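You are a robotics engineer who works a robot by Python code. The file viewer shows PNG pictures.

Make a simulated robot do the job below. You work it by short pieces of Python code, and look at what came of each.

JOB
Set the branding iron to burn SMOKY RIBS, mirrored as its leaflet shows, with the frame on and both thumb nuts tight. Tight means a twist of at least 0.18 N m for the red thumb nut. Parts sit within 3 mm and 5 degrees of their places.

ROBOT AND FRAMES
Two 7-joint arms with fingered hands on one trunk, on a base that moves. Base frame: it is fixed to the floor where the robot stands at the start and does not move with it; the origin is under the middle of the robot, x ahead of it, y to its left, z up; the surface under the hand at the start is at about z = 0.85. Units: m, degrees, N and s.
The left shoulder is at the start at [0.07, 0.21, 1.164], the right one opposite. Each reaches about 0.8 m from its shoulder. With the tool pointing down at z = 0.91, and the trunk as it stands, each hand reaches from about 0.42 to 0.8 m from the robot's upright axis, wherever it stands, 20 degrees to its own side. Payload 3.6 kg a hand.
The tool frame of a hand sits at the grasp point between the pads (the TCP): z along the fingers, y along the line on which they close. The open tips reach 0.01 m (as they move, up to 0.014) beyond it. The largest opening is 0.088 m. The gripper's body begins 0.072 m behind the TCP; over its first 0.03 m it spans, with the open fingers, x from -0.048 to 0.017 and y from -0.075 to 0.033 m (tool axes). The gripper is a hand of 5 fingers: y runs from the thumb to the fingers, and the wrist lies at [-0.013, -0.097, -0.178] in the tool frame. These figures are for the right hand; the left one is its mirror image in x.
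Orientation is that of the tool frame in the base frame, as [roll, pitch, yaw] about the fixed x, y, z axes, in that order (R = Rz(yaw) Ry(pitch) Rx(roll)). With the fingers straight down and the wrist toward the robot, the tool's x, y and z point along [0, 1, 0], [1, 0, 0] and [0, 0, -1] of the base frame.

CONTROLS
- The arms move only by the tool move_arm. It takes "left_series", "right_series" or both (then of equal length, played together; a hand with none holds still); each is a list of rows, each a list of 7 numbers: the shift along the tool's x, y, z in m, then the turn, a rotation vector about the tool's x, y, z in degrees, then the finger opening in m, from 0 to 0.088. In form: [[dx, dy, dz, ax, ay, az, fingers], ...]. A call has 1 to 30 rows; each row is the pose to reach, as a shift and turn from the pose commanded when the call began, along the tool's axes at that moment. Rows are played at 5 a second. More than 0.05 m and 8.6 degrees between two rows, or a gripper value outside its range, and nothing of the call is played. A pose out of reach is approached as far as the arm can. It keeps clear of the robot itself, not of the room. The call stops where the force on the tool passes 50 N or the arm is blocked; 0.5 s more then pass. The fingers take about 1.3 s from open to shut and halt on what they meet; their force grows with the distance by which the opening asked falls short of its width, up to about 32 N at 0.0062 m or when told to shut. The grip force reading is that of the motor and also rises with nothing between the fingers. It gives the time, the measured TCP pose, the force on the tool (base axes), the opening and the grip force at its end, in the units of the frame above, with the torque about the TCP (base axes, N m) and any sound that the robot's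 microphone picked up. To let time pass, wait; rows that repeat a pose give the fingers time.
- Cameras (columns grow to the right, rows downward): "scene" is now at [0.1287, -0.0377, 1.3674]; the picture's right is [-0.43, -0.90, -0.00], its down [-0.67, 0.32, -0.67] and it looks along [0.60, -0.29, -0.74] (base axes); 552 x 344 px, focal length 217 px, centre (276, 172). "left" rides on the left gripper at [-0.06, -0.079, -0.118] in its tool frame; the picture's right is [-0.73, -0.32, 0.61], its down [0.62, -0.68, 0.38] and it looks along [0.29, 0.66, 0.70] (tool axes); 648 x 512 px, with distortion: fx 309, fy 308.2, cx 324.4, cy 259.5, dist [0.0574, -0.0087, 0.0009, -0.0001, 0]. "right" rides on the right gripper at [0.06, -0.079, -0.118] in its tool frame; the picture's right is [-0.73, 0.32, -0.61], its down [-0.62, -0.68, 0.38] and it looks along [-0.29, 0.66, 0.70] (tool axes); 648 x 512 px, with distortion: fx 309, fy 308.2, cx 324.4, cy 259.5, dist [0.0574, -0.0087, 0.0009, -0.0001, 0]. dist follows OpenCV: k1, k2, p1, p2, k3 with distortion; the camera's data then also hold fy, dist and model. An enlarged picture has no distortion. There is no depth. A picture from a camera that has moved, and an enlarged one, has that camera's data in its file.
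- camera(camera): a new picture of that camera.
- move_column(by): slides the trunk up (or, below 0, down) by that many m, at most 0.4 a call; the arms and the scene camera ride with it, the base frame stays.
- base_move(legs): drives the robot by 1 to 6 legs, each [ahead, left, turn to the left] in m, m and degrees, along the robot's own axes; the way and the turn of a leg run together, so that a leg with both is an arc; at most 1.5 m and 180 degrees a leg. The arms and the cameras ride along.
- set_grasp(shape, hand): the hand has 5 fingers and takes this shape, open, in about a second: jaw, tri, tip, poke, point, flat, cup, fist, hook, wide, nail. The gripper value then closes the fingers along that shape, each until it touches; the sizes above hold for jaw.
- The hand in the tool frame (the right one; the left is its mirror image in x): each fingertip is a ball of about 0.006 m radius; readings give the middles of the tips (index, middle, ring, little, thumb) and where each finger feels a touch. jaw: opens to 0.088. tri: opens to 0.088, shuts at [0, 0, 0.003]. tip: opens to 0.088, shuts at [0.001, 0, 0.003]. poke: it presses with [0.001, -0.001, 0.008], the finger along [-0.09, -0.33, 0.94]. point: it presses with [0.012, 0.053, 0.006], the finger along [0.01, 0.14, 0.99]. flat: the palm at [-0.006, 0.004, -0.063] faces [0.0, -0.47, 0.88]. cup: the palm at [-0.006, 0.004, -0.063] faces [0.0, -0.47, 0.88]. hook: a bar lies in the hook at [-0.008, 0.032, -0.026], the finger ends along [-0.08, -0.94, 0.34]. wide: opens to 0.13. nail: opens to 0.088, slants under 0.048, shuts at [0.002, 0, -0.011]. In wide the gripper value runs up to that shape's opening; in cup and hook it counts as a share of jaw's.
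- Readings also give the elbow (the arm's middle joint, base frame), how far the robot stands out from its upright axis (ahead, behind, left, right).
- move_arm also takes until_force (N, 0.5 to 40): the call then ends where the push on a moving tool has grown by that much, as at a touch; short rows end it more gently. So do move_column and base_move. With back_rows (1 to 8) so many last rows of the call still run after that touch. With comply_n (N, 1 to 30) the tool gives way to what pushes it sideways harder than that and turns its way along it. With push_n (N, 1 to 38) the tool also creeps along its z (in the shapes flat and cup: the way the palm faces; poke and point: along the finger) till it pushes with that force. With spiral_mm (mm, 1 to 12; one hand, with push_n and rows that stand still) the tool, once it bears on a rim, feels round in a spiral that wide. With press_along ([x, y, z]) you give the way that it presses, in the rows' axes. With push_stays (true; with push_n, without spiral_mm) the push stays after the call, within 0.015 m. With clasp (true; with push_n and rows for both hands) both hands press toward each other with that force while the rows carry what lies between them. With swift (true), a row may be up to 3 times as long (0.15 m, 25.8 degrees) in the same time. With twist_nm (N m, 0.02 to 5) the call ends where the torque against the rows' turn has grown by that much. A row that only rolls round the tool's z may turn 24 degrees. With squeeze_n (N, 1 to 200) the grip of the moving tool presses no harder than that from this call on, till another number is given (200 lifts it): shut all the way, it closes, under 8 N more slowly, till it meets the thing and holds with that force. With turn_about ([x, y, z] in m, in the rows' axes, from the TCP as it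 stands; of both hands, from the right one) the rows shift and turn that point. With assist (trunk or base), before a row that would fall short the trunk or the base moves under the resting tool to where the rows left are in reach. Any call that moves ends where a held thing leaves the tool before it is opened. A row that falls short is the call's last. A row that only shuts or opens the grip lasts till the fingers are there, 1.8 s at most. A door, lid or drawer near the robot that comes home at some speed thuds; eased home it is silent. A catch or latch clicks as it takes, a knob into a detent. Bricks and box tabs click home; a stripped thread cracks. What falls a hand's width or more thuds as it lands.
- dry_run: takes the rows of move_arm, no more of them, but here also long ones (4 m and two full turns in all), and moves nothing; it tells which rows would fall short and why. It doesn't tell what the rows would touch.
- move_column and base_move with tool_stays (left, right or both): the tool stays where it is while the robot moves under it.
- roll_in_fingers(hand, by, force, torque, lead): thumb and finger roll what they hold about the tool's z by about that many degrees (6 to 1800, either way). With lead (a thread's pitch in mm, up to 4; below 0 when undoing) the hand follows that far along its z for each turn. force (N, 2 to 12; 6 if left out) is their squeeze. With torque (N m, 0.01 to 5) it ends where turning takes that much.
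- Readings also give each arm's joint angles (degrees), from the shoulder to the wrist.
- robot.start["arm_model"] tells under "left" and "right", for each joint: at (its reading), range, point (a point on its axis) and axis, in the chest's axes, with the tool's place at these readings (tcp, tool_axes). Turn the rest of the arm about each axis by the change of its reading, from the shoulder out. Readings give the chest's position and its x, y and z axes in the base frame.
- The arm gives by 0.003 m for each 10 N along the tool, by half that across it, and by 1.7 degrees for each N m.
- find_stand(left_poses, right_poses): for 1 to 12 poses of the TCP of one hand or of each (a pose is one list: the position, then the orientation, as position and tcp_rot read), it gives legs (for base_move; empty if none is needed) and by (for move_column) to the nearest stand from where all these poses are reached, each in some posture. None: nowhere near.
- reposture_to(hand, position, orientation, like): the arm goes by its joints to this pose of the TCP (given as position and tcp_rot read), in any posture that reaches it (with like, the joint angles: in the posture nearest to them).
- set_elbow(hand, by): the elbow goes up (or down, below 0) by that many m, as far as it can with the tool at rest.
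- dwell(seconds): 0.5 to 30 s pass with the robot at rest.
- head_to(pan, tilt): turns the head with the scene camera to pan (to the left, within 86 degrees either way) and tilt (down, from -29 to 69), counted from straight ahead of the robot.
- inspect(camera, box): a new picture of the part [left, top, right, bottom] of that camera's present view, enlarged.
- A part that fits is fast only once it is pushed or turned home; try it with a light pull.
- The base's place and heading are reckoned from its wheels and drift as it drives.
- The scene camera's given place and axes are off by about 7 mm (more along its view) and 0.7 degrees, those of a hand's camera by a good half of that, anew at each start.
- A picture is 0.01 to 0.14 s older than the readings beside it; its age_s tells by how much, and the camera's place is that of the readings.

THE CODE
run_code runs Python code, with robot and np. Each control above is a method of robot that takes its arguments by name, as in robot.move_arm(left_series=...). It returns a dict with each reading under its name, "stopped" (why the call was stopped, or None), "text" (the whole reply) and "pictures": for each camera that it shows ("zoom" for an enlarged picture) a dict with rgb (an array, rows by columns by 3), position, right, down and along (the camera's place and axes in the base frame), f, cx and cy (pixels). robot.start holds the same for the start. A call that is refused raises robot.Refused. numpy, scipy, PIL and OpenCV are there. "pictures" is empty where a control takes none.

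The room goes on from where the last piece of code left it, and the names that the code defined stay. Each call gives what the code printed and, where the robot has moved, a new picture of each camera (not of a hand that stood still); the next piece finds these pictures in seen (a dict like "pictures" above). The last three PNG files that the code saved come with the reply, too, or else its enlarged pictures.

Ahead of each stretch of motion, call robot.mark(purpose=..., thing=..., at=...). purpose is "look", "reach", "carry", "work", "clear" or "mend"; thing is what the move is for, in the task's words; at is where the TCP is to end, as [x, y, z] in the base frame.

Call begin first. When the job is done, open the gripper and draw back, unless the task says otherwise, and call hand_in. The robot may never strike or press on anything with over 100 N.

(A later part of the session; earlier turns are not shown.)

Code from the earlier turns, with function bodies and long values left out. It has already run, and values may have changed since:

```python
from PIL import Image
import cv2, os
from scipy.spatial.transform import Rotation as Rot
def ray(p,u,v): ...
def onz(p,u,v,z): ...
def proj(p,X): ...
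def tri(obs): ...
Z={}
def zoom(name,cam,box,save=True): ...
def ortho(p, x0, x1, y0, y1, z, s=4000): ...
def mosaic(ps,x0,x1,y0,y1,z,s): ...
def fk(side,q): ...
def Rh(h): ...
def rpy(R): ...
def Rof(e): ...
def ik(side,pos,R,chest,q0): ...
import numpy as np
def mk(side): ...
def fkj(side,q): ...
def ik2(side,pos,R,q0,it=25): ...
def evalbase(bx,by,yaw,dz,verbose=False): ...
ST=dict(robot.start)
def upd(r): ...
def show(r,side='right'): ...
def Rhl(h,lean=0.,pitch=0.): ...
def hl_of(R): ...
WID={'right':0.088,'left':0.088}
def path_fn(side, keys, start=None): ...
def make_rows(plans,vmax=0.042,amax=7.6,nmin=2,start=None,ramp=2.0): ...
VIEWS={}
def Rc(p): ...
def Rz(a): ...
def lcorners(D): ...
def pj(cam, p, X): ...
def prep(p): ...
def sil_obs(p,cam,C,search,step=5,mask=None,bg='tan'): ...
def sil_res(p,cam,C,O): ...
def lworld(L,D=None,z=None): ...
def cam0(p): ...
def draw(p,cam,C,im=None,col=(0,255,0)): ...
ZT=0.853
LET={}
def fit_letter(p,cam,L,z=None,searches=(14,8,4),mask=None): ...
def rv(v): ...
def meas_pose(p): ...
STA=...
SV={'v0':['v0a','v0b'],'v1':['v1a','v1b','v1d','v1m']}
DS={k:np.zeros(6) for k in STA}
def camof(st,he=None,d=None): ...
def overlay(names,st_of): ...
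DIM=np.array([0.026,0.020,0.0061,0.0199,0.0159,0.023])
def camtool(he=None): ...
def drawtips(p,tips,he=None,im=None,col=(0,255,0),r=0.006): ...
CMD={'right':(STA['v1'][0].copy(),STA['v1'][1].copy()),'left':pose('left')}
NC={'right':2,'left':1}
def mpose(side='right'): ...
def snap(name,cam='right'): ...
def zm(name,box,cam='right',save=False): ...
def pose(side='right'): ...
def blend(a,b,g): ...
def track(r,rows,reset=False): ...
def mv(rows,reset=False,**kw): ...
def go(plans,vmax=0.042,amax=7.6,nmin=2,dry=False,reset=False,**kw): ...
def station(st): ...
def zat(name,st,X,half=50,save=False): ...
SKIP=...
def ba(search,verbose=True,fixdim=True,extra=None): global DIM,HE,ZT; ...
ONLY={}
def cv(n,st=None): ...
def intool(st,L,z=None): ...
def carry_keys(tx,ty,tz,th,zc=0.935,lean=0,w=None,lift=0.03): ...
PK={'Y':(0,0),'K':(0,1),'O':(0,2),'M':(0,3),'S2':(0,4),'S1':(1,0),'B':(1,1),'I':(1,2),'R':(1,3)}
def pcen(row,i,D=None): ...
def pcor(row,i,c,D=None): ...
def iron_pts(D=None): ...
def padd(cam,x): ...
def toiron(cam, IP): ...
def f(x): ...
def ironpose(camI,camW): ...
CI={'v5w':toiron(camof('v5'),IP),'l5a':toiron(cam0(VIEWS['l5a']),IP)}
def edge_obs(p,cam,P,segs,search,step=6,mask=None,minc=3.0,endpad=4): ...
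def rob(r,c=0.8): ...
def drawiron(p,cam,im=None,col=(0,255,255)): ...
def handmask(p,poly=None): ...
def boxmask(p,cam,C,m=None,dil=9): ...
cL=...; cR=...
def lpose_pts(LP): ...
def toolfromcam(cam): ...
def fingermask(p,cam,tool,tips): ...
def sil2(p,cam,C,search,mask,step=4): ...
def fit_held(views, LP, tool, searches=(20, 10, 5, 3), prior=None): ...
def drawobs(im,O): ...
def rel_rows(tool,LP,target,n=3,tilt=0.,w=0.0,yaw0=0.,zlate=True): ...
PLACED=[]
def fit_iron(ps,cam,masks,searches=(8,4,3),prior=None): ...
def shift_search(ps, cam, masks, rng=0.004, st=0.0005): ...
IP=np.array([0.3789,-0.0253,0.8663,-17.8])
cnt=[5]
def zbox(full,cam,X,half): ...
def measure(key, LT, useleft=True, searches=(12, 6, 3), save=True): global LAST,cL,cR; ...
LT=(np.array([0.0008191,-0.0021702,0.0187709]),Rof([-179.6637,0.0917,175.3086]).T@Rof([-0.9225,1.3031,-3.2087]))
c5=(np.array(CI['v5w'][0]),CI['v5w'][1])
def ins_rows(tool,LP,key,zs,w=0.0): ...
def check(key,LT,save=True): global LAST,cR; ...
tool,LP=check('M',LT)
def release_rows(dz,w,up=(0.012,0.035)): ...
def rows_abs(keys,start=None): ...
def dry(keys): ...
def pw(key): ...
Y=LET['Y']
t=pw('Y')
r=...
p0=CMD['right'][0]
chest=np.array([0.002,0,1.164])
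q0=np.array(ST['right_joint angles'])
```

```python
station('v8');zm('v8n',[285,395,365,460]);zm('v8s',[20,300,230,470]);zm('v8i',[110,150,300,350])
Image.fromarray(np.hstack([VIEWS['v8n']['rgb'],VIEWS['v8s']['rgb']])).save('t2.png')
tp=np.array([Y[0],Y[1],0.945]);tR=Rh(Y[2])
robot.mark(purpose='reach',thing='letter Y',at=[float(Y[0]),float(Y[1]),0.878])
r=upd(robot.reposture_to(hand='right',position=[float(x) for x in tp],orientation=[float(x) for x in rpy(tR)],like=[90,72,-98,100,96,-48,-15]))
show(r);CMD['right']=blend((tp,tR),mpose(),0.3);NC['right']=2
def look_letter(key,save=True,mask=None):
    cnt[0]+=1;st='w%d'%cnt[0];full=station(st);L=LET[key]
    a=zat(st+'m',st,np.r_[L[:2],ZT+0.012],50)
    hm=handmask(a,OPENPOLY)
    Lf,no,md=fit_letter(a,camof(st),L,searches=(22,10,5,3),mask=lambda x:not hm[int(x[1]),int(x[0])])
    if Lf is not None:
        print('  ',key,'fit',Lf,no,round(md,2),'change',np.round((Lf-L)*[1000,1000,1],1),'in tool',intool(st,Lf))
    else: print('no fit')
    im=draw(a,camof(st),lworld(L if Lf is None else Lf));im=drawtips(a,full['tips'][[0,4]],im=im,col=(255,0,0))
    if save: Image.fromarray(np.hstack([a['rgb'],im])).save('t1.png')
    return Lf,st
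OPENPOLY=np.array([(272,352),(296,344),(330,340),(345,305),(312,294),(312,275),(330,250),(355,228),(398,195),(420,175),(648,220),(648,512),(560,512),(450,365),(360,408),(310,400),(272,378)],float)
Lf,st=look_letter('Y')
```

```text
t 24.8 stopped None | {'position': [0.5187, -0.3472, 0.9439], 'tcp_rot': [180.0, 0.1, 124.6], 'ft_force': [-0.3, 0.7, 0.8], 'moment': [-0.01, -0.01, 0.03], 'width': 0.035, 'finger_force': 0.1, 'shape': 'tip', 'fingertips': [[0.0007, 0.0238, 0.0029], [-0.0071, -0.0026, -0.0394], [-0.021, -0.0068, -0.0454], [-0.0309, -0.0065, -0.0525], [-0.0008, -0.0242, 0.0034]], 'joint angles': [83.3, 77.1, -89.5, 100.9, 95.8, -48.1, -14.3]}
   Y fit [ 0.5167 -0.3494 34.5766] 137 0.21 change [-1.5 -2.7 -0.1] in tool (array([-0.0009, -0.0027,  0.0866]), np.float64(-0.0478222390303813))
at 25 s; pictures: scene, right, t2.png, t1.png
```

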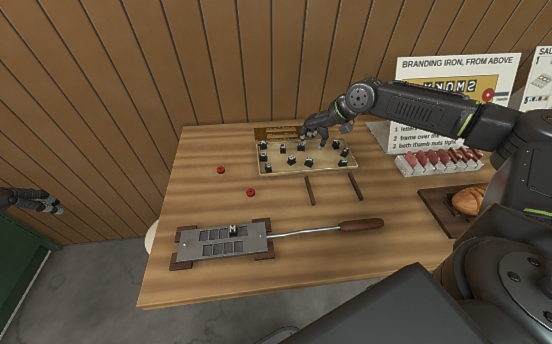

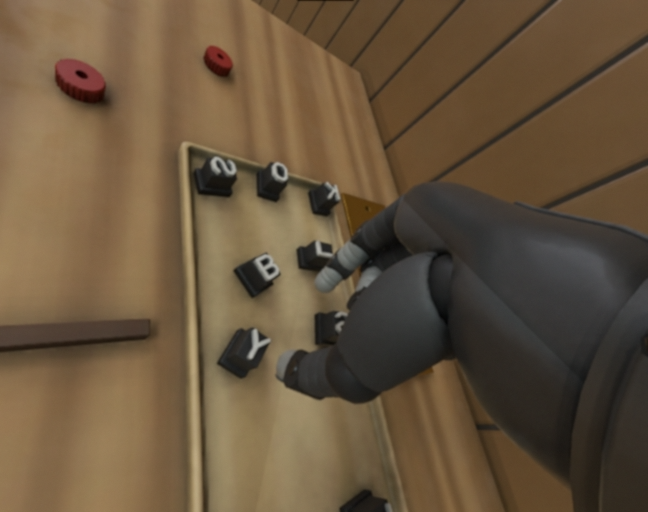

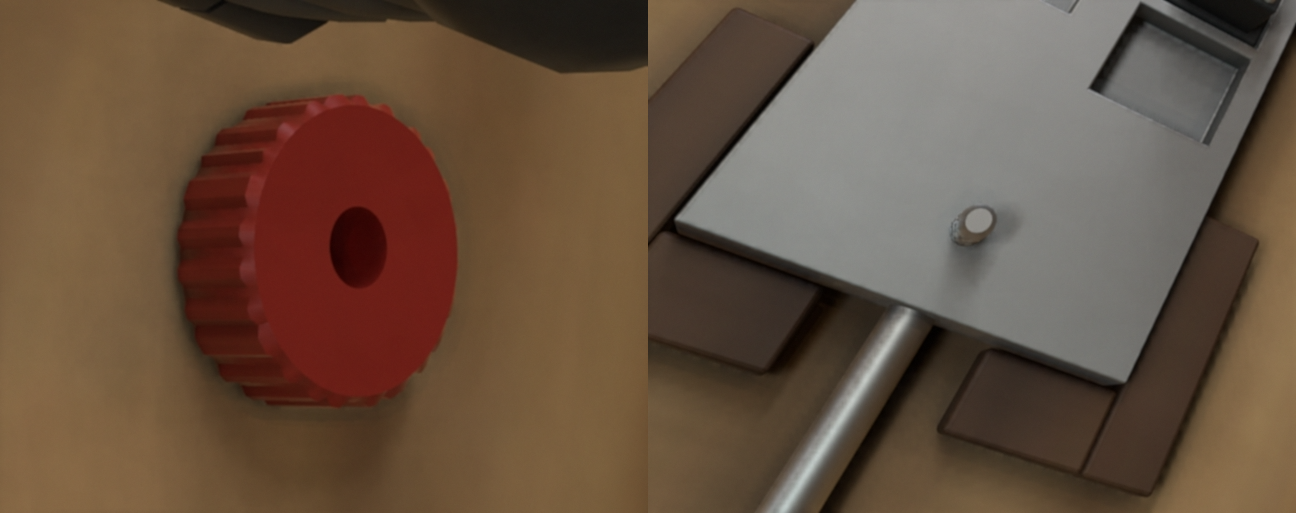

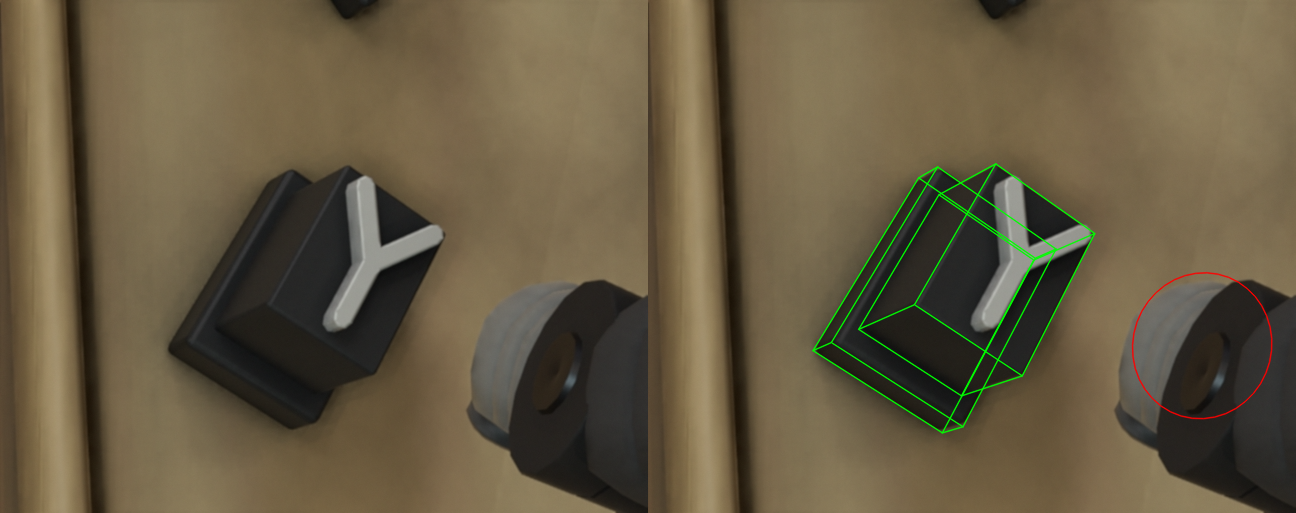

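```python
zm(st+'a',[185,140,350,240]);zm(st+'b',[220,225,340,310])
SV[st]=[st+'m',st+'a',st+'b'];ONLY[st]={'Y','B','S1','O','K'}
SKIP|={('v0a','S1'),('v0a','O')}
for s in (14,6,4): ba(s,verbose=(s==4))
print({k:np.round(v,4) for k,v in LET.items()});print({k:np.round(np.r_[v[:3]*1000,np.degrees(v[3:])],2) for k,v in DS.items()})
print(intool(st,LET['Y']))
ims=overlay([st+'a',st+'b'],lambda n:st)
Image.fromarray(np.hstack(ims)).save('t1.png')
```

```text
n 2211 rms 0.39 HE [-4.0136  0.9061  0.6173] [-0.3426  0.3816  0.2363] sd [0.5516 0.7561 0.9481] [0.0566 0.0613 0.2329] DIM [25.979  19.9871  6.1676 19.8753 15.7976 23.046 ] ZT 0.8562 0.0010
{'K': array([ 0.6572, -0.246 , 73.2922]), 'L': array([  0.613 ,  -0.3008, -21.917 ]), 'S2': array([ 0.5951, -0.3626, 60.3479]), 'O': array([ 0.6028, -0.2236, 65.384 ]), 'S1': array([  0.5487,  -0.2141, -17.6881]), 'B': array([  0.5509,  -0.3016, -77.979 ]), 'Y': array([ 0.5191, -0.3485, 34.4653]), 'M': array([   0.5795,   -0.4424, -148.533 ]), 'T': array([  0.5547,  -0.4805, -13.0123]), 'I': array([  0.5088,  -0.4847, -59.8162]), 'R': array([   0.4688,   -0.4443, -109.    ]), 'M0': array([   0.5357,   -0.4096, -140.9758])}
{'v0': array([-1.02, -0.17,  0.36,  0.06,  0.09, -0.04]), 'v1': array([-0.67,  0.18,  0.37,  0.01, -0.01,  0.01]), 'v2': array([ 0.49, -0.23,  0.01, -0.03,  0.08,  0.08]), 'v3': array([ 0.8 , -0.45, -0.7 , -0.12, -0.18, -0.02]), 'v4': array([0., 0., 0., 0., 0., 0.]), 'v5': array([0., 0., 0., 0., 0., 0.]), 'w6': array([0., 0., 0., 0., 0., 0.]), 'w7': array([0., 0., 0., 0., 0., 0.]), 'v8': array([0., 0., 0., 0., 0., 0.]), 'w8': array([ 0.47,  0.6 , -0.04, -0.07,  0.01, -0.05])}
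(array([-0.0017, -0.0009,  0.0884]), np.float64(-0.10831185424922296))
at 25 s; pictures: t1.png
```

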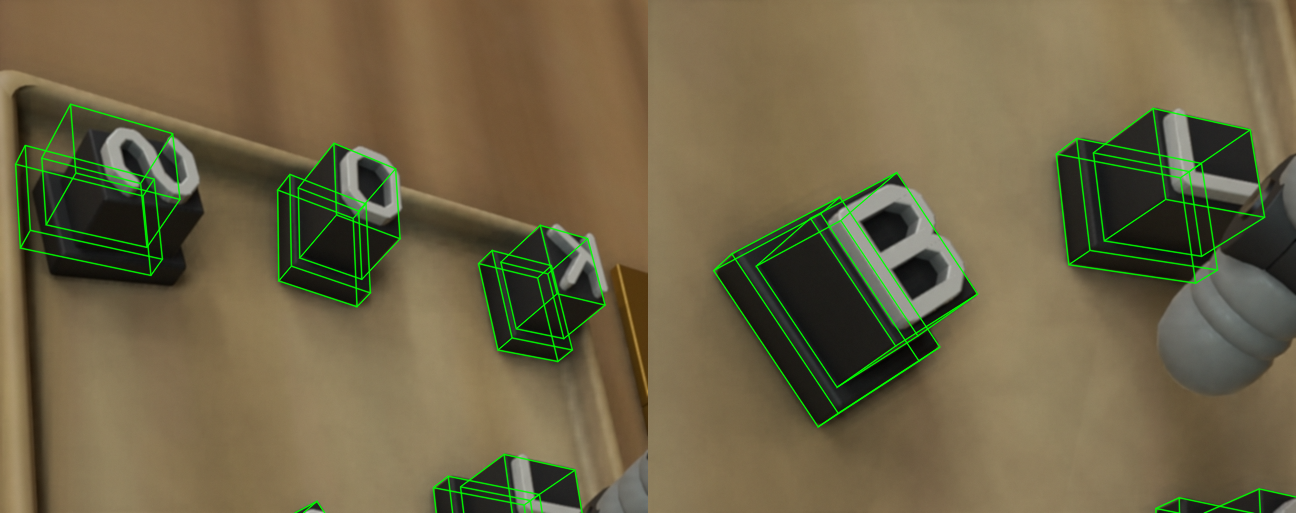

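```python
LET['S1']=np.array([0.5500,-0.2195,-27.])
Lf,no,md=fit_letter(VIEWS[st+'a'],camof(st),LET['S1'],searches=(14,8,4,3));print('S1',Lf,no,md);LET['S1']=Lf
a,b=ironpose(cR,camof('w7'));print('iron',a,b);IP=np.r_[a,b[2]]
def sync(st):
    # shift the commanded-pose estimate by what the picture fit says
    p,R=STA[st];CMD['right']=(p+DS[st][:3],CMD['right'][1])
def grasp(key,dh,lean=0,w=0.036,sq=12,L=None):
    L=LET[key] if L is None else L;h=(L[2]+dh+180)%360-180;R=Rhl(h,lean)
    g=np.array([L[0],L[1],ZT+0.0178])-R@[0.0005,0,0.003];p0=CMD['right'][0]
    robot.mark(purpose='reach',thing='letter '+key[0],at=[float(x) for x in g])
    hi=max(0.0,p0[2]-g[2]);rows=make_rows({'right':[(0.5,g[0],g[1],g[2]+min(0.03,hi*0.6),h,lean,w),(1,None,None,g[2],None,None,None)]},vmax=0.022)
    rows['right_series'].append(rows['right_series'][-1][:6]+[0.0])
    r=mv(rows,squeeze_n=sq)
    cnt[0]+=1;st='w%d'%cnt[0];full=station(st);a=zm(st+'m',[245,270,383,380])
    cam=camof(st);tool=toolfromcam(cam);LP=(np.array([L[0],L[1],ZT]),Rz(L[2]))
    LP,OB=fit_held([(a,cam,handmask(a))],LP,tool,(16,8,4,3),prior=0.0007)
    LT=(tool[1].T@(LP[0]-tool[0]),tool[1].T@LP[1]);print('  in tool',np.round(LT[0]*1000,1),'letter rpy',np.round(rpy(LP[1]),1),'was',round(L[2],1))
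    Image.fromarray(np.hstack([a['rgb'],drawobs(draw(a,cam,lpose_pts(LP)),OB[0][2])])).save('t1.png')
    return LT
sync(st)
LT=grasp('Y',0)
```

```text
S1 [  0.5515  -0.2185 -10.4313] 73 0.29122882616624945
iron [ 0.3805 -0.0245  0.8645] [  0.006   -0.0267 -17.9379]
right meas-pred mm [-0.1 -1.4 -0.2] deg [-0.08 -0.06  0.13]
 t 28.2 stop: None | pos [0.5193, -0.3504, 0.8768] [180.0, 0.1, 124.6] F [0.3, 0.1, 0.2] M [0.02, 0.02, 0.03] w 0.015 gf 11.5 q [78.3, 74.8, -95.3, 97.3, 95.4, -37.8, -17.6]
   ['right_touch: [[0.0018, 0.0098, 0.0031], -, -, -, [-0.0002, -0.01, 0.0024]]']
  fit n [111] rms 0.61 sd [0.21 0.04 0.29] [0.27 0.54 0.21]
  in tool [ 1.4 -1.8 20.8] letter rpy [ 1.3  1.4 39.7] was 34.5
at 28 s; pictures: scene, right, t1.png
```

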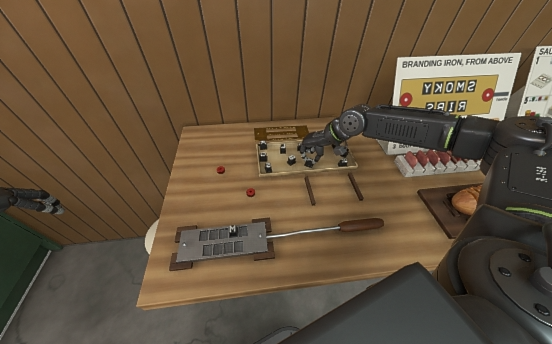

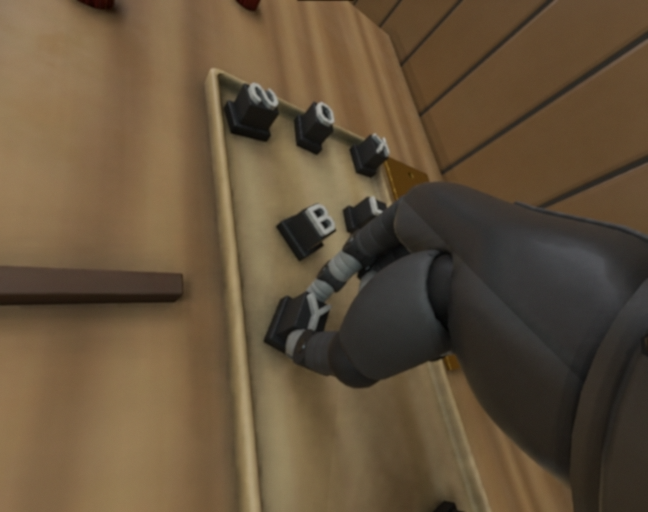

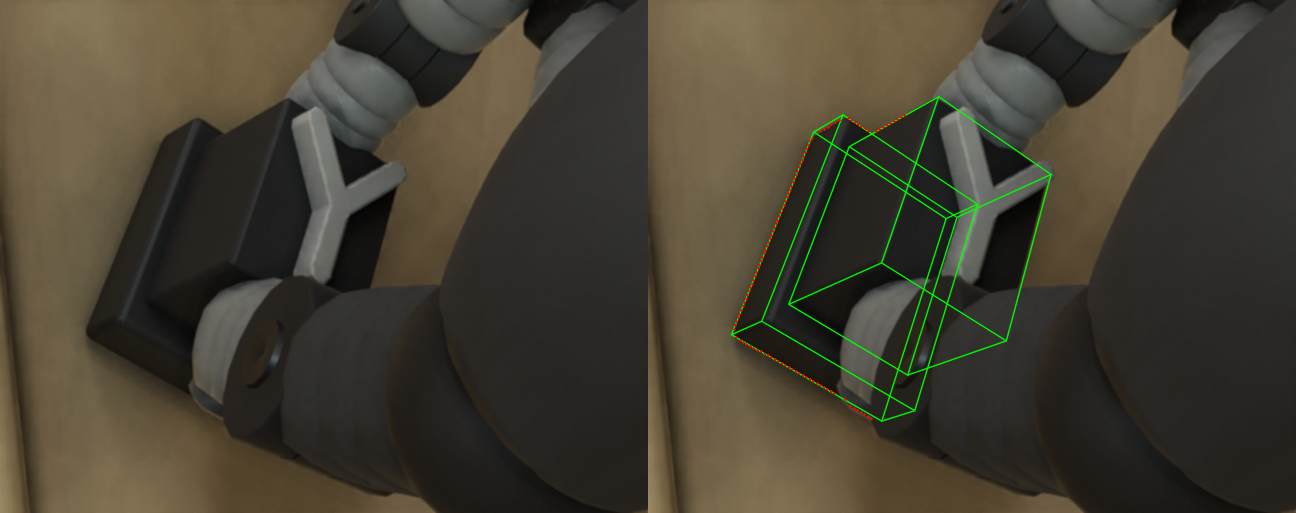

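```python
def heldmask(p,wide=True):
    m=np.zeros(p['rgb'].shape[:2],np.uint8);t=0 if wide else -32
    cv2.fillPoly(m,[np.array([(278,92),(330,135),(385,168),(425,125),(505,45),(525,0),(320,0)],np.int32)],1)
    cv2.fillPoly(m,[np.array([(184,330+t),(208,278+t),(300,264+t),(430,274+t),(437,215),(492,125),(532,70),(515,0),(648,0),(648,513),(470,513),(225,445+t),(182,400+t)],np.int32)],1)
    return m
def place_pose(key,LT,dz,yaw0=0.):
    # tool pose (world) that puts the held letter dz above the pocket's rim, turning about the vertical only
    R0=CMD['right'][1];Rl=R0@LT[1];yaw=np.degrees(np.arctan2(Rl[1,0],Rl[0,0]));h0,l0=hl_of(R0)
    d=(IP[3]+yaw0-yaw+180)%360-180;R=Rz(d)@R0
    return pw(key)+[0,0,dz]-R@LT[0],h0+d,(l0 if abs(l0)>1 else 0)
def carry(key,LT,yaw0=0.,dz=0.014):
    t,h,ln=place_pose(key,LT,dz,yaw0);plan=carry_keys(t[0],t[1],t[2],h,lean=ln);print('to',t,h,ln)
    r=go(plan,dry=True)
    if 'every row is in reach' not in r['text']: return False
    robot.mark(purpose='carry',thing='letter '+key[0],at=[float(x) for x in t]);go(plan);return True
def measure(key,LT,useleft=True,searches=(6,4,3),save=True,wide=True):
    global cR,cL,LAST
    cnt[0]+=1;st='w%d'%cnt[0];full=station(st);cam=toiron(camof(st),IP)
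    a=zm(st+'m',[245,270,383,380]);b=zm(st+'w',zbox(full,cam,pcen(*PK[key])*[0.3,0.7,0],105))
    tool=toolfromcam(cam);LP=(tool[0]+tool[1]@LT[0],tool[1]@LT[1])
    def msk(p,c,right):
        m=handmask(p) if right else fingermask(p,c,tool,full['tips'])
        m=boxmask(p,c,lpose_pts(LP),m,25)
        for k in PLACED: m=boxmask(p,c,lcorners(DIM*[1.,1.,1,1,1,1.1])[8:]+pcen(*PK[k])+[0,0,-0.008],m,17)
        return m
    ms=[msk(p,cam,True) for p in(a,b)]
    c1=shift_search([b],cam,[ms[1]]);cR,n,e=fit_iron([a,b],c1,ms)
    print('  right iron fit',n,round(e,2),'cam shift',np.round((cR[0]-cam[0])*1000,1),'iron',*ironpose(cR,camof(st)))
    tool=toolfromcam(cR);LP=(tool[0]+tool[1]@LT[0],tool[1]@LT[1])
    print('  by in-hand pose: rel pocket',np.round((LP[0]-pcen(*PK[key]))*1000,2),'rpy',np.round(rpy(LP[1]),1))
    def others(p,c,m):
        for k in PLACED: m=boxmask(p,c,lcorners(DIM*[1,1,1,1,1,1.08])+pcen(*PK[k])+[0,0,-0.008],m,11)
        return m
    views=[(a,cR,others(a,cR,heldmask(a,wide)))]
    if useleft:
        fl=snap(st+'L','left');l=zm(st+'l',zbox(fl,cL,pcen(*PK[key])*[0.5,1,0]+[0,0,0.006],48),'left')
        m=msk(l,cL,False);c1=shift_search([l],cL,[m],0.003);c2,n,e=fit_iron([l],c1,[m],(5,3));print('  left iron fit',n,round(e,2),np.round((c2[0]-cL[0])*1000,1));cL=c2
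        views.append((l,cL,others(l,cL,fingermask(l,cL,tool,full['tips']))))
    LP,OB=fit_held(views,LP,tool,searches,prior=0.0007)
    LT=(tool[1].T@(LP[0]-tool[0]),tool[1].T@LP[1])
    print('  letter rel pocket mm',np.round((LP[0]-pcen(*PK[key]))*1000,2),'rpy',np.round(rpy(LP[1]),1),'in tool',np.round(LT[0]*1000,1))
    ims=[]
    for p,c,m in views:
        im=draw(p,c,lpose_pts(LP),drawiron(p,c))
        for q,_,O in OB:
            if q is p: drawobs(im,O)
        ims.append(im)
    if save: Image.fromarray(np.vstack([np.hstack([v[0]['rgb'] for v in views]),np.hstack(ims)])).save('t1.png')
    LAST=dict(tool=tool,LP=LP,LT=LT,st=st)
    return tool,LP,LT
st='w%d'%cnt[0];a=VIEWS[st+'m'];cam=camof(st);tool=toolfromcam(cam)
LP,OB=fit_held([(a,cam,heldmask(a))],(tool[0]+tool[1]@LT[0],tool[1]@LT[1]),tool,(5,3),prior=0.0007)
LT=(tool[1].T@(LP[0]-tool[0]),tool[1].T@LP[1]);print(LT[0],rpy(LP[1]))
if carry('Y',LT): tool,LP,LT=measure('Y',LT)
```

```text
fit n [130] rms 0.40 sd [0.08 0.03 0.14] [0.2  0.35 0.19]
[ 0.0012 -0.0015  0.0213] [ 0.5604  0.3725 40.063 ]
to [0.4144 0.0139 0.8998] -23.46227242138079 0
13 rows: every row is in reach
right meas-pred mm [0.2 2.3 1.4] deg [-0.05  0.13  0.26]
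 t 32.0 stop: None | pos [0.4146, 0.0162, 0.9012] [-179.9, 0.1, 66.8] F [0.1, 0.3, -1.0] M [0.02, -0.01, -0.01] w 0.015 gf 12.1 q [111.9, -0.6, -124.4, 116.8, 69.6, -78.0, 143.8]
   ['right_touch: [[0.0017, 0.0095, 0.0036], -, -, -, [0.0001, -0.0098, 0.0019]]']
  right iron fit 315 0.38 cam shift [0.6 0.1 1.9] iron [ 0.3806 -0.0247  0.8628] [  0.0458  -0.3689 -18.0823]
  by in-hand pose: rel pocket [-0.53  1.44 16.21] rpy [0.5 0.8 0.3]
  left iron fit 220 0.36 [0.4 1.  0.2]
  fit n [129, 89] rms 0.61 sd [0.05 0.03 0.07] [0.16 0.3  0.15]
  letter rel pocket mm [-0.15  2.92 15.16] rpy [ 2.   1.3 -3.5] in tool [ 2.7 -1.2 22.3]
at 32 s; pictures: scene, right, t1.png
```

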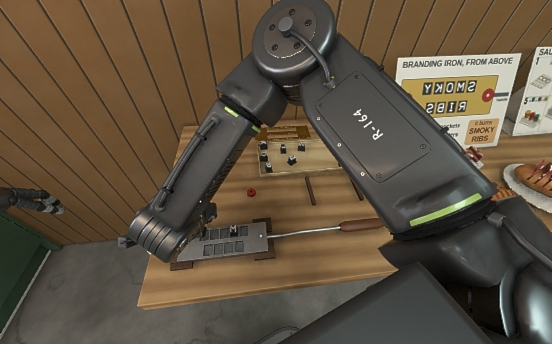

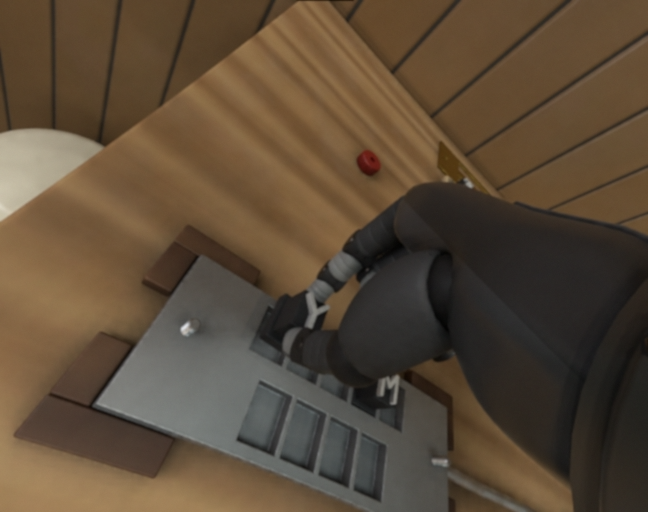

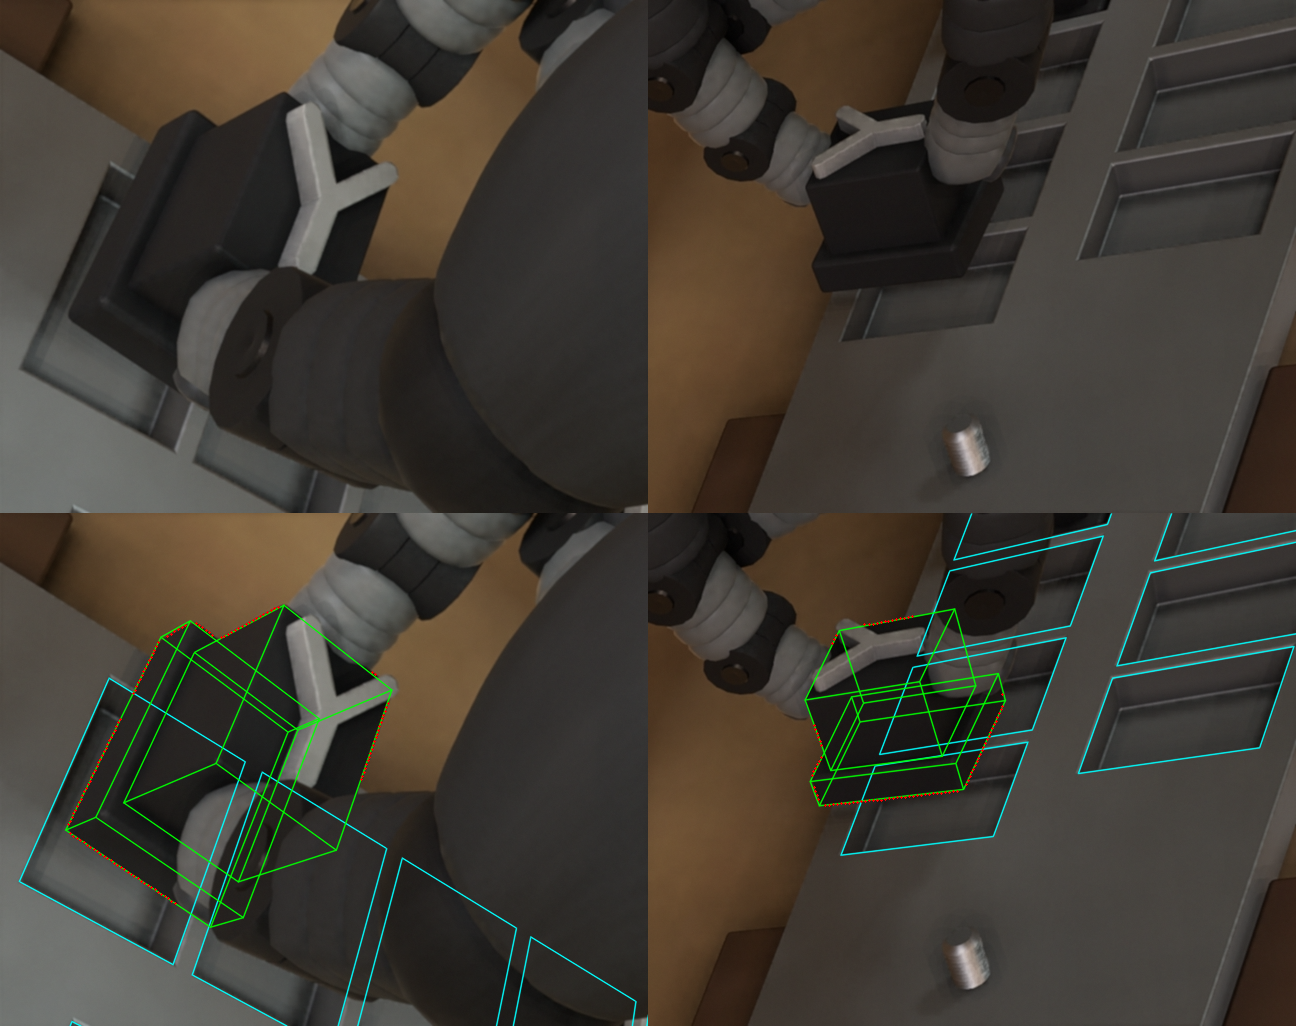

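```python
def check(key,LT,save=True,left=True):
    global cR,LAST
    cnt[0]+=1;st='w%d'%cnt[0];full=station(st);cam=toiron(camof(st),IP)
    a=zm(st+'m',[245,270,383,380]);b=zm(st+'w',zbox(full,cam,pcen(*PK[key])*[0.3,0.7,0],105))
    tool=toolfromcam(cam);LP=(tool[0]+tool[1]@LT[0],tool[1]@LT[1])
    def msk(p,c):
        m=boxmask(p,c,lpose_pts(LP),handmask(p),25)
        for k in PLACED: m=boxmask(p,c,lcorners(DIM*[1.,1.,1,1,1,1.1])[8:]+pcen(*PK[k])+[0,0,-0.008],m,17)
        return m
    ms=[msk(p,cam) for p in(a,b)]
    c1=shift_search([b],cam,[ms[1]]);cR,n,e=fit_iron([a,b],c1,ms)
    print('  right iron fit',n,round(e,2),'cam shift',np.round((cR[0]-cam[0])*1000,1),'iron',*ironpose(cR,camof(st)))
    tool=toolfromcam(cR);LP=(tool[0]+tool[1]@LT[0],tool[1]@LT[1])
    print('  letter (if unslipped) rel pocket mm',np.round((LP[0]-pcen(*PK[key]))*1000,2),'rpy',np.round(rpy(LP[1]),1))
    fl=snap(st+'L','left');l=zm(st+'l',zbox(fl,cL,pcen(*PK[key])*[0.5,1,0]+[0,0,0.002],45),'left')
    if save: Image.fromarray(np.vstack([np.hstack([a['rgb'],l['rgb']]),np.hstack([draw(a,cR,lpose_pts(LP),drawiron(a,cR)),draw(l,cL,lpose_pts(LP),drawiron(l,cL))])])).save('t1.png')
    LAST=dict(tool=tool,LP=LP,LT=LT,st=st)
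    return tool,LP
def tomark(purpose,thing,rows):
    p,R=CMD['right'];robot.mark(purpose=purpose,thing=thing,at=[float(x) for x in p+R@np.array(rows['right_series'][-1][:3])])
rows=rel_rows(tool,LP,pcen(*PK['Y'])+[0,0,0.0025],3);tomark('carry','letter Y',rows)
mv(rows)
tool,LP=check('Y',LT)
```

```text
right meas-pred mm [1.5 1.2 0.7] deg [ 0.02  0.19 -0.5 ]
 t 33.0 stop: None | pos [0.4155, 0.0129, 0.8882] [-179.8, 0.1, 69.6] F [-0.2, 0.1, -1.0] M [0.01, -0.01, 0.0] w 0.015 gf 12.4 q [110.6, -0.1, -126.4, 117.6, 65.8, -76.4, 143.2]
   ['right_touch: [[0.0016, 0.0102, 0.0028], -, -, -, [0.0013, -0.0098, 0.0026]]']
  right iron fit 296 0.37 cam shift [ 0.5 -0.7  1.3] iron [ 0.381  -0.0238  0.8635] [  0.0029  -0.2631 -17.8867]
  letter (if unslipped) rel pocket mm [ 0.65 -1.17  1.94] rpy [ 2.1  1.3 -0.5]
at 33 s; pictures: scene, right, t1.png
```

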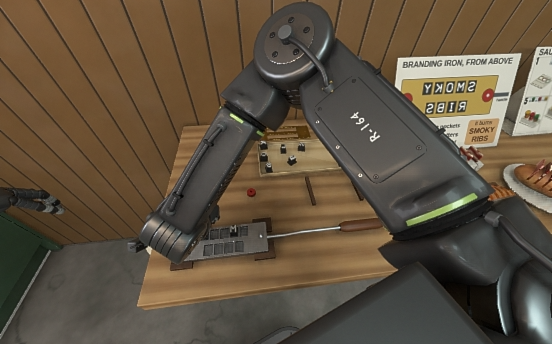

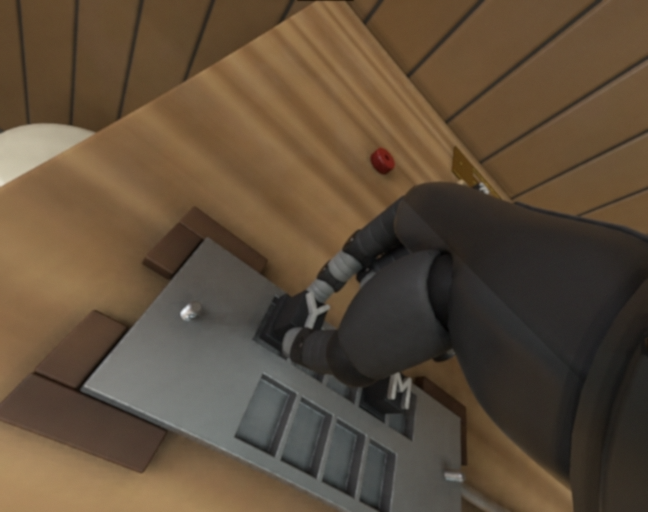

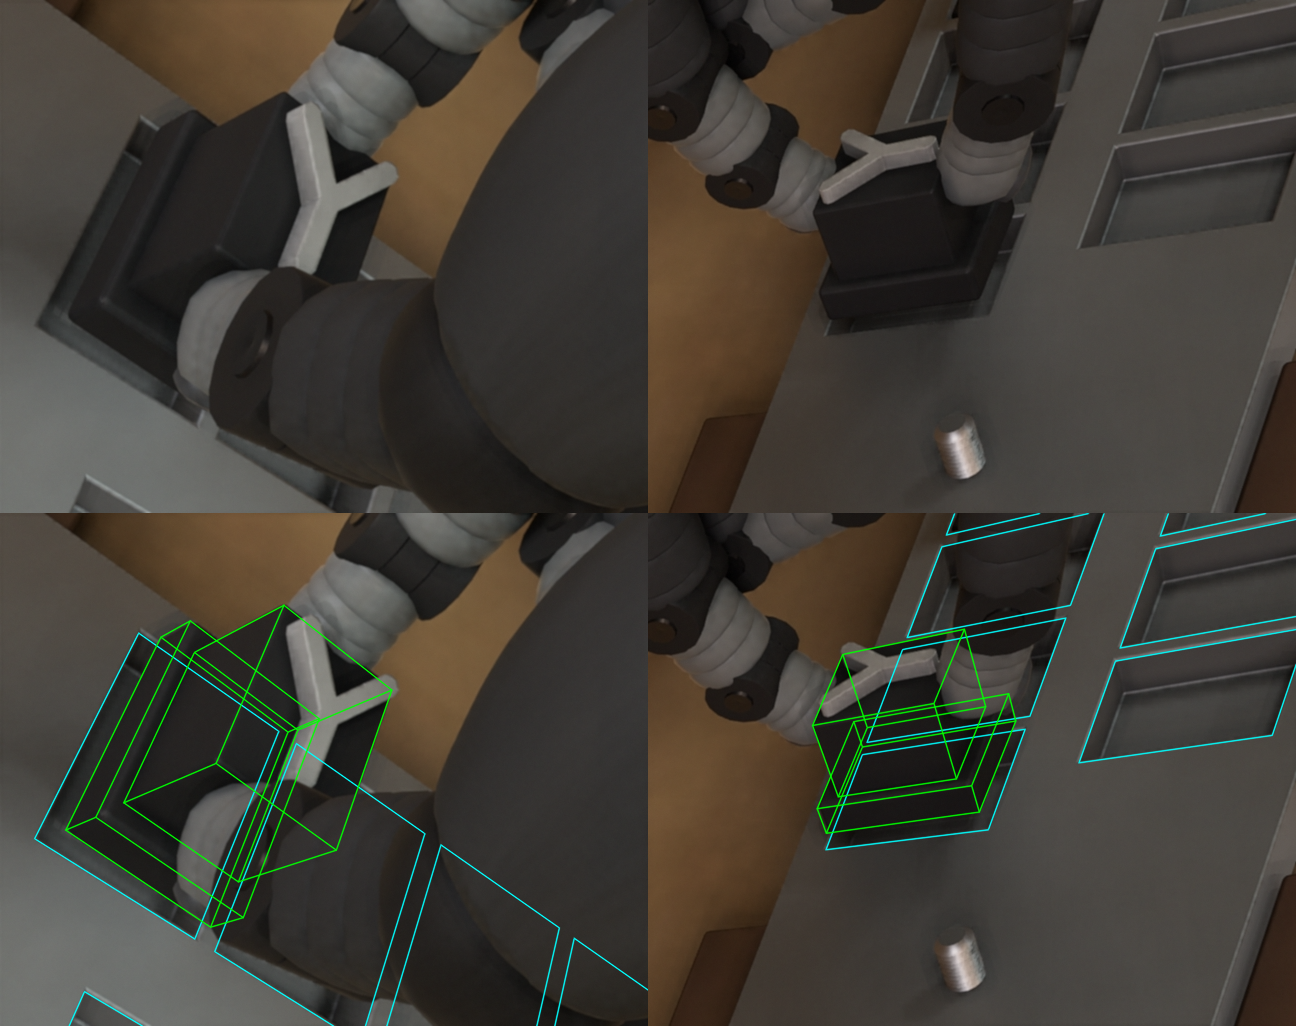

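```python
def insert(key,tool,LP,LT,zs=(0.0012,-0.0015,-0.004,-0.0065,-0.0082)):
    rows=ins_rows(tool,LP,key,zs);tomark('carry','letter '+key[0],rows)
    r=mv(rows,until_force=4)
    return check(key,LT)
tool,LP=insert('Y',tool,LP,LT)
```

```text
right meas-pred mm [-0.6  0.2  1. ] deg [0.05 0.24 0.13]
 t 34.3 stop: None | pos [0.4135, 0.0134, 0.8785] [-179.7, 0.1, 70.6] F [-0.8, -0.1, 2.4] M [-0.01, 0.01, 0.05] w 0.015 gf 12.1 q [109.3, -0.6, -127.2, 117.2, 64.0, -76.0, 143.6]
   ['right_touch: [[0.0021, 0.01, 0.0031], -, -, -, [0.0028, -0.0093, 0.0026]]']
  right iron fit 231 0.35 cam shift [ 0.5 -1.2  0.8] iron [ 0.3806 -0.0232  0.8638] [  0.0825  -0.1767 -18.0347]
  letter (if unslipped) rel pocket mm [ 0.01 -0.58 -8.14] rpy [2.  1.2 0.3]
at 34 s; pictures: scene, right, t1.png
```

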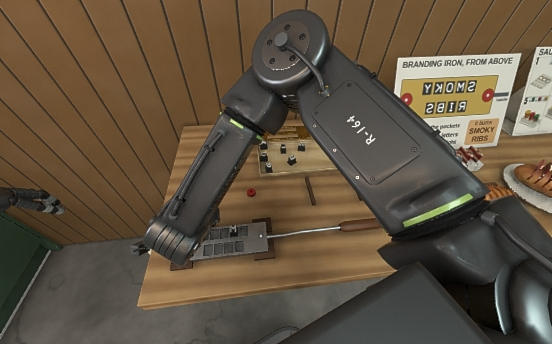

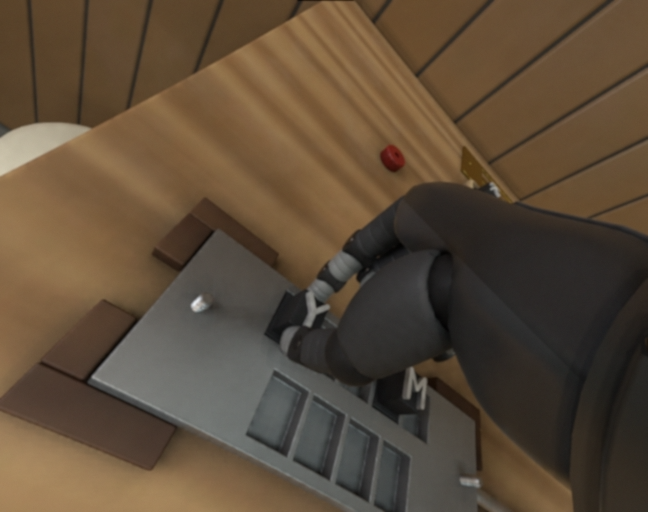

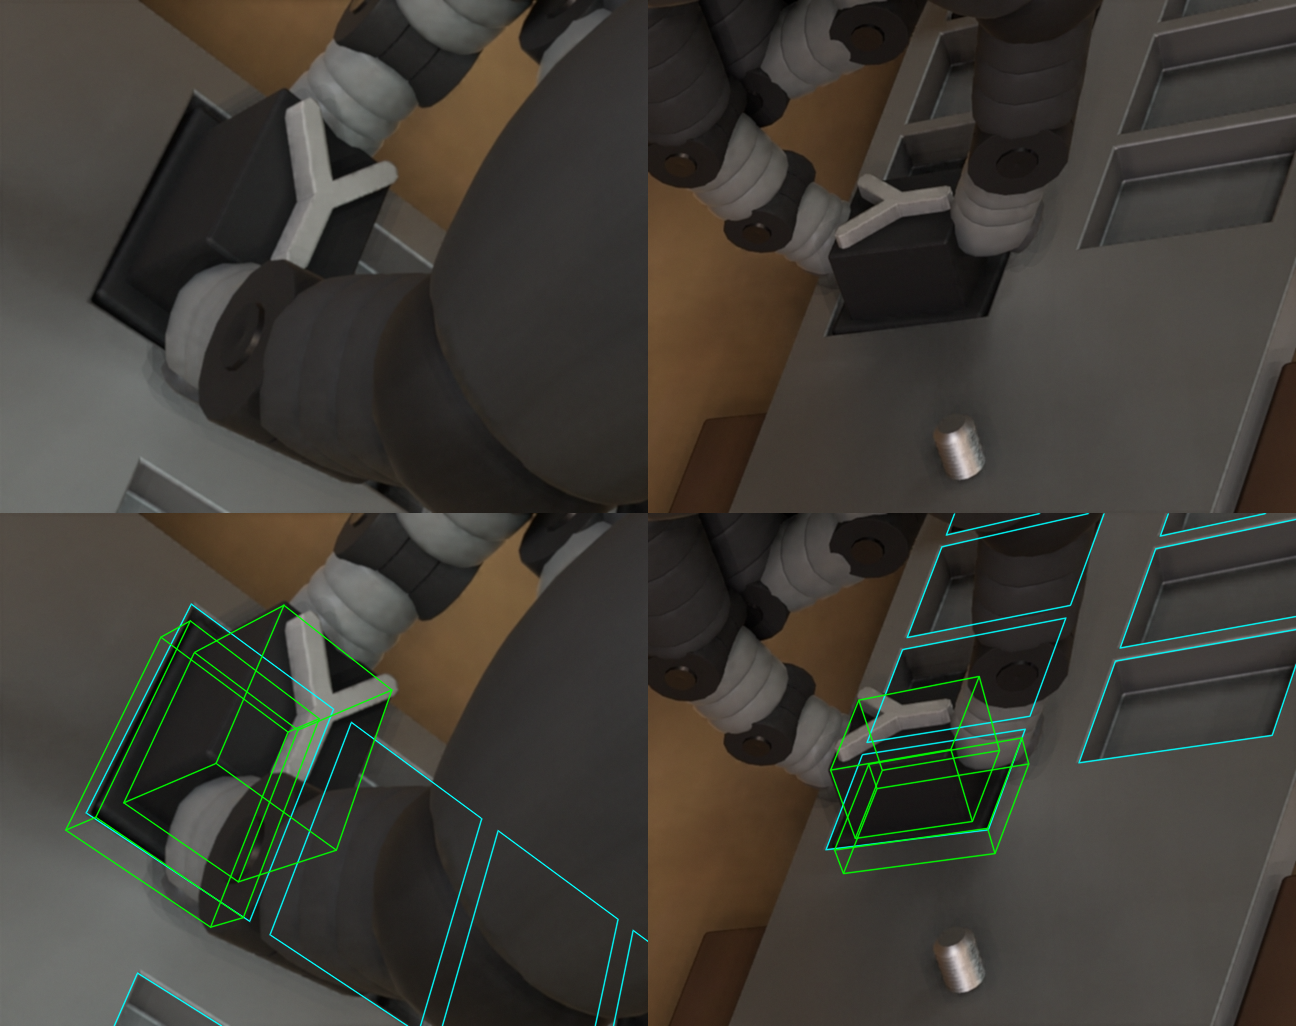

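```python
def trial(key,dh,lean,yaw0=0):
    L=LET[key];h=(L[2]+dh+180)%360-180;t=pw(key);hp=(IP[3]+yaw0+dh-3+180)%360-180;p0=CMD['right'][0];h0=hl_of(CMD['right'][1])[0]
    print(key,'pick',round(h),'place',round(hp),'lean',lean,end=': ')
    return dry([(p0[0],p0[1],0.93,h0,0,0.03),(L[0],L[1],0.92,h,lean,0.03),(L[0],L[1],0.877,h,lean,0.03),(L[0],L[1],0.92,h,lean,0.03),(t[0],t[1],0.92,hp,lean,0.03),(t[0],t[1],0.877,hp,lean,0.03)])
for ln in (0,-6,-12): trial('K',0,ln)
trial('O',0,0);trial('S2',0,0)
for dz in (0,-0.05,-0.1):
  for ln in (0,-8,-15):
    L=LET['K'];q,e,mg=ik2('right',np.array([L[0],L[1],0.877-dz])-chest,Rhl(L[2],ln),[75,25,-80,30,115,-70,-80],80)
    t=pw('K');q2,e2,mg2=ik2('right',np.array([t[0],t[1],0.877-dz])-chest,Rhl(-20,ln),[110,0,-127,117,64,-76,143],80)
    print(dz,ln,np.round(q),round(e,1),'|',np.round(q2),round(e2,1))
```

```text
K pick 73 place -21 lean 0: every row is in reach
K pick 73 place -21 lean -6: every row is in reach
K pick 73 place -21 lean -12: every row is in reach
O pick 65 place -21 lean 0: every row is in reach
S2 pick 60 place -21 lean 0: every row is in reach
0 0 [ 81.  24. -99.  24. 137. -70. -85.] 0.1 | [ 115.   -3. -133.  121.   65.  -69.  149.] 0.0
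0 -8 [  83.   35. -100.   46.  131.  -56.  -80.] 0.0 | [ 117.   -8. -134.  116.   75.  -70.  141.] 0.0
0 -15 [ 82.  40. -99.  58. 124. -46. -77.] 0.0 | [ 117.  -12. -134.  111.   82.  -72.  134.] 0.0
-0.05 0 [  88.   29. -104.   33.  138.  -70.  -79.] 0.1 | [ 126.   -2. -131.  124.   73.  -65.  146.] 0.0
-0.05 -8 [  90.   37. -104.   51.  133.  -57.  -76.] 0.0 | [ 127.   -7. -131.  119.   83.  -67.  137.] 0.0
-0.05 -15 [  90.   42. -104.   61.  127.  -48.  -74.] 0.0 | [ 127.  -11. -132.  114.   90.  -69.  129.] 0.0
-0.1 0 [  94.   30. -107.   36.  140.  -73.  -76.] 0.1 | [ 135.   -0. -129.  125.   83.  -62.  139.] 0.0
-0.1 -8 [  96.   38. -107.   52.  135.  -60.  -73.] 0.0 | [ 136.   -5. -129.  120.   91.  -65.  130.] 0.0
-0.1 -15 [  97.   42. -107.   63.  129.  -51.  -71.] 0.0 | [ 136.   -9. -130.  115.   98.  -68.  122.] 0.0
at 34 s; pictures: scene
```

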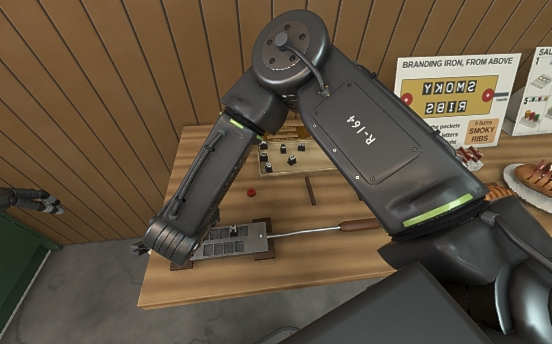

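```python
def release_and_hover(done,key,dh,lean=0,wrel=0.027,w=0.036,zh=0.918):
    L=LET[key];h=(L[2]+dh+180)%360-180;p0,R0=CMD['right'];h0,l0=hl_of(R0)
    if abs(l0)<1:l0=0
    w0=WID['right'];WID['right']=wrel
    tx,ty=L[0],L[1]
    plan=[(0.12,p0[0]+0.005*(tx-p0[0]),p0[1]+0.005*(ty-p0[1]),p0[2]+0.03,h0,l0,wrel),(0.55,(p0[0]+tx)/2,(p0[1]+ty)/2,0.94,(h0+h)/2,(l0+lean)/2,w),(1,tx,ty,zh,h,lean,w)]
    rows=make_rows({'right':plan});WID['right']=w0
    d=robot.dry_run(**rows)
    if 'every row is in reach' not in d['text']: print(d['text']);return None
    robot.mark(purpose='clear',thing='letter '+done[0],at=[float(p0[0]),float(p0[1]),float(p0[2]+0.03)])
    mv({'right_series':[[0,0,0,0,0,0,wrel]]});PLACED.append(done)
    robot.mark(purpose='reach',thing='letter '+key[0],at=[float(tx),float(ty),float(ZT+0.021)])
    go(plan)
    Lf,st=look_letter(key)
    return Lf,st
Lf,st=release_and_hover('Y','K',0,lean=-6)
zoom('s8','scene',[190,205,270,262],False);Image.fromarray(Z['s8']['rgb']).save('t2.png')
```

```text
right meas-pred mm [ 0.1 -0.9 -1.1] deg [0.04 0.19 0.1 ]
 t 35.9 stop: None | pos [0.4141, 0.0124, 0.8766] [-179.7, 0.1, 70.6] F [1.0, 1.0, 0.1] M [0.03, 0.0, 0.02] w 0.0252 gf 0.0 q [109.1, -0.6, -127.4, 117.1, 63.7, -75.9, 143.6]
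right meas-pred mm [-1.6 -1.4  1.1] deg [-0.03 -0.1   0.11]
 t 40.4 stop: None | pos [0.6556, -0.2474, 0.9191] [-180.0, 6.1, 163.4] F [0.0, -0.7, 0.1] M [0.0, 0.01, 0.0] w 0.0337 gf 0.0 q [86.3, 37.0, -96.8, 49.4, 127.4, -61.1, -74.5]
   K fit [ 0.6575 -0.2479 73.1821] 93 0.17 change [ 0.3 -1.9 -0.1] in tool (array([ 0.0052, -0.001 ,  0.0619]), np.float64(-0.14500480408503336))
at 40 s; pictures: scene, right, t1.png, t2.png
```

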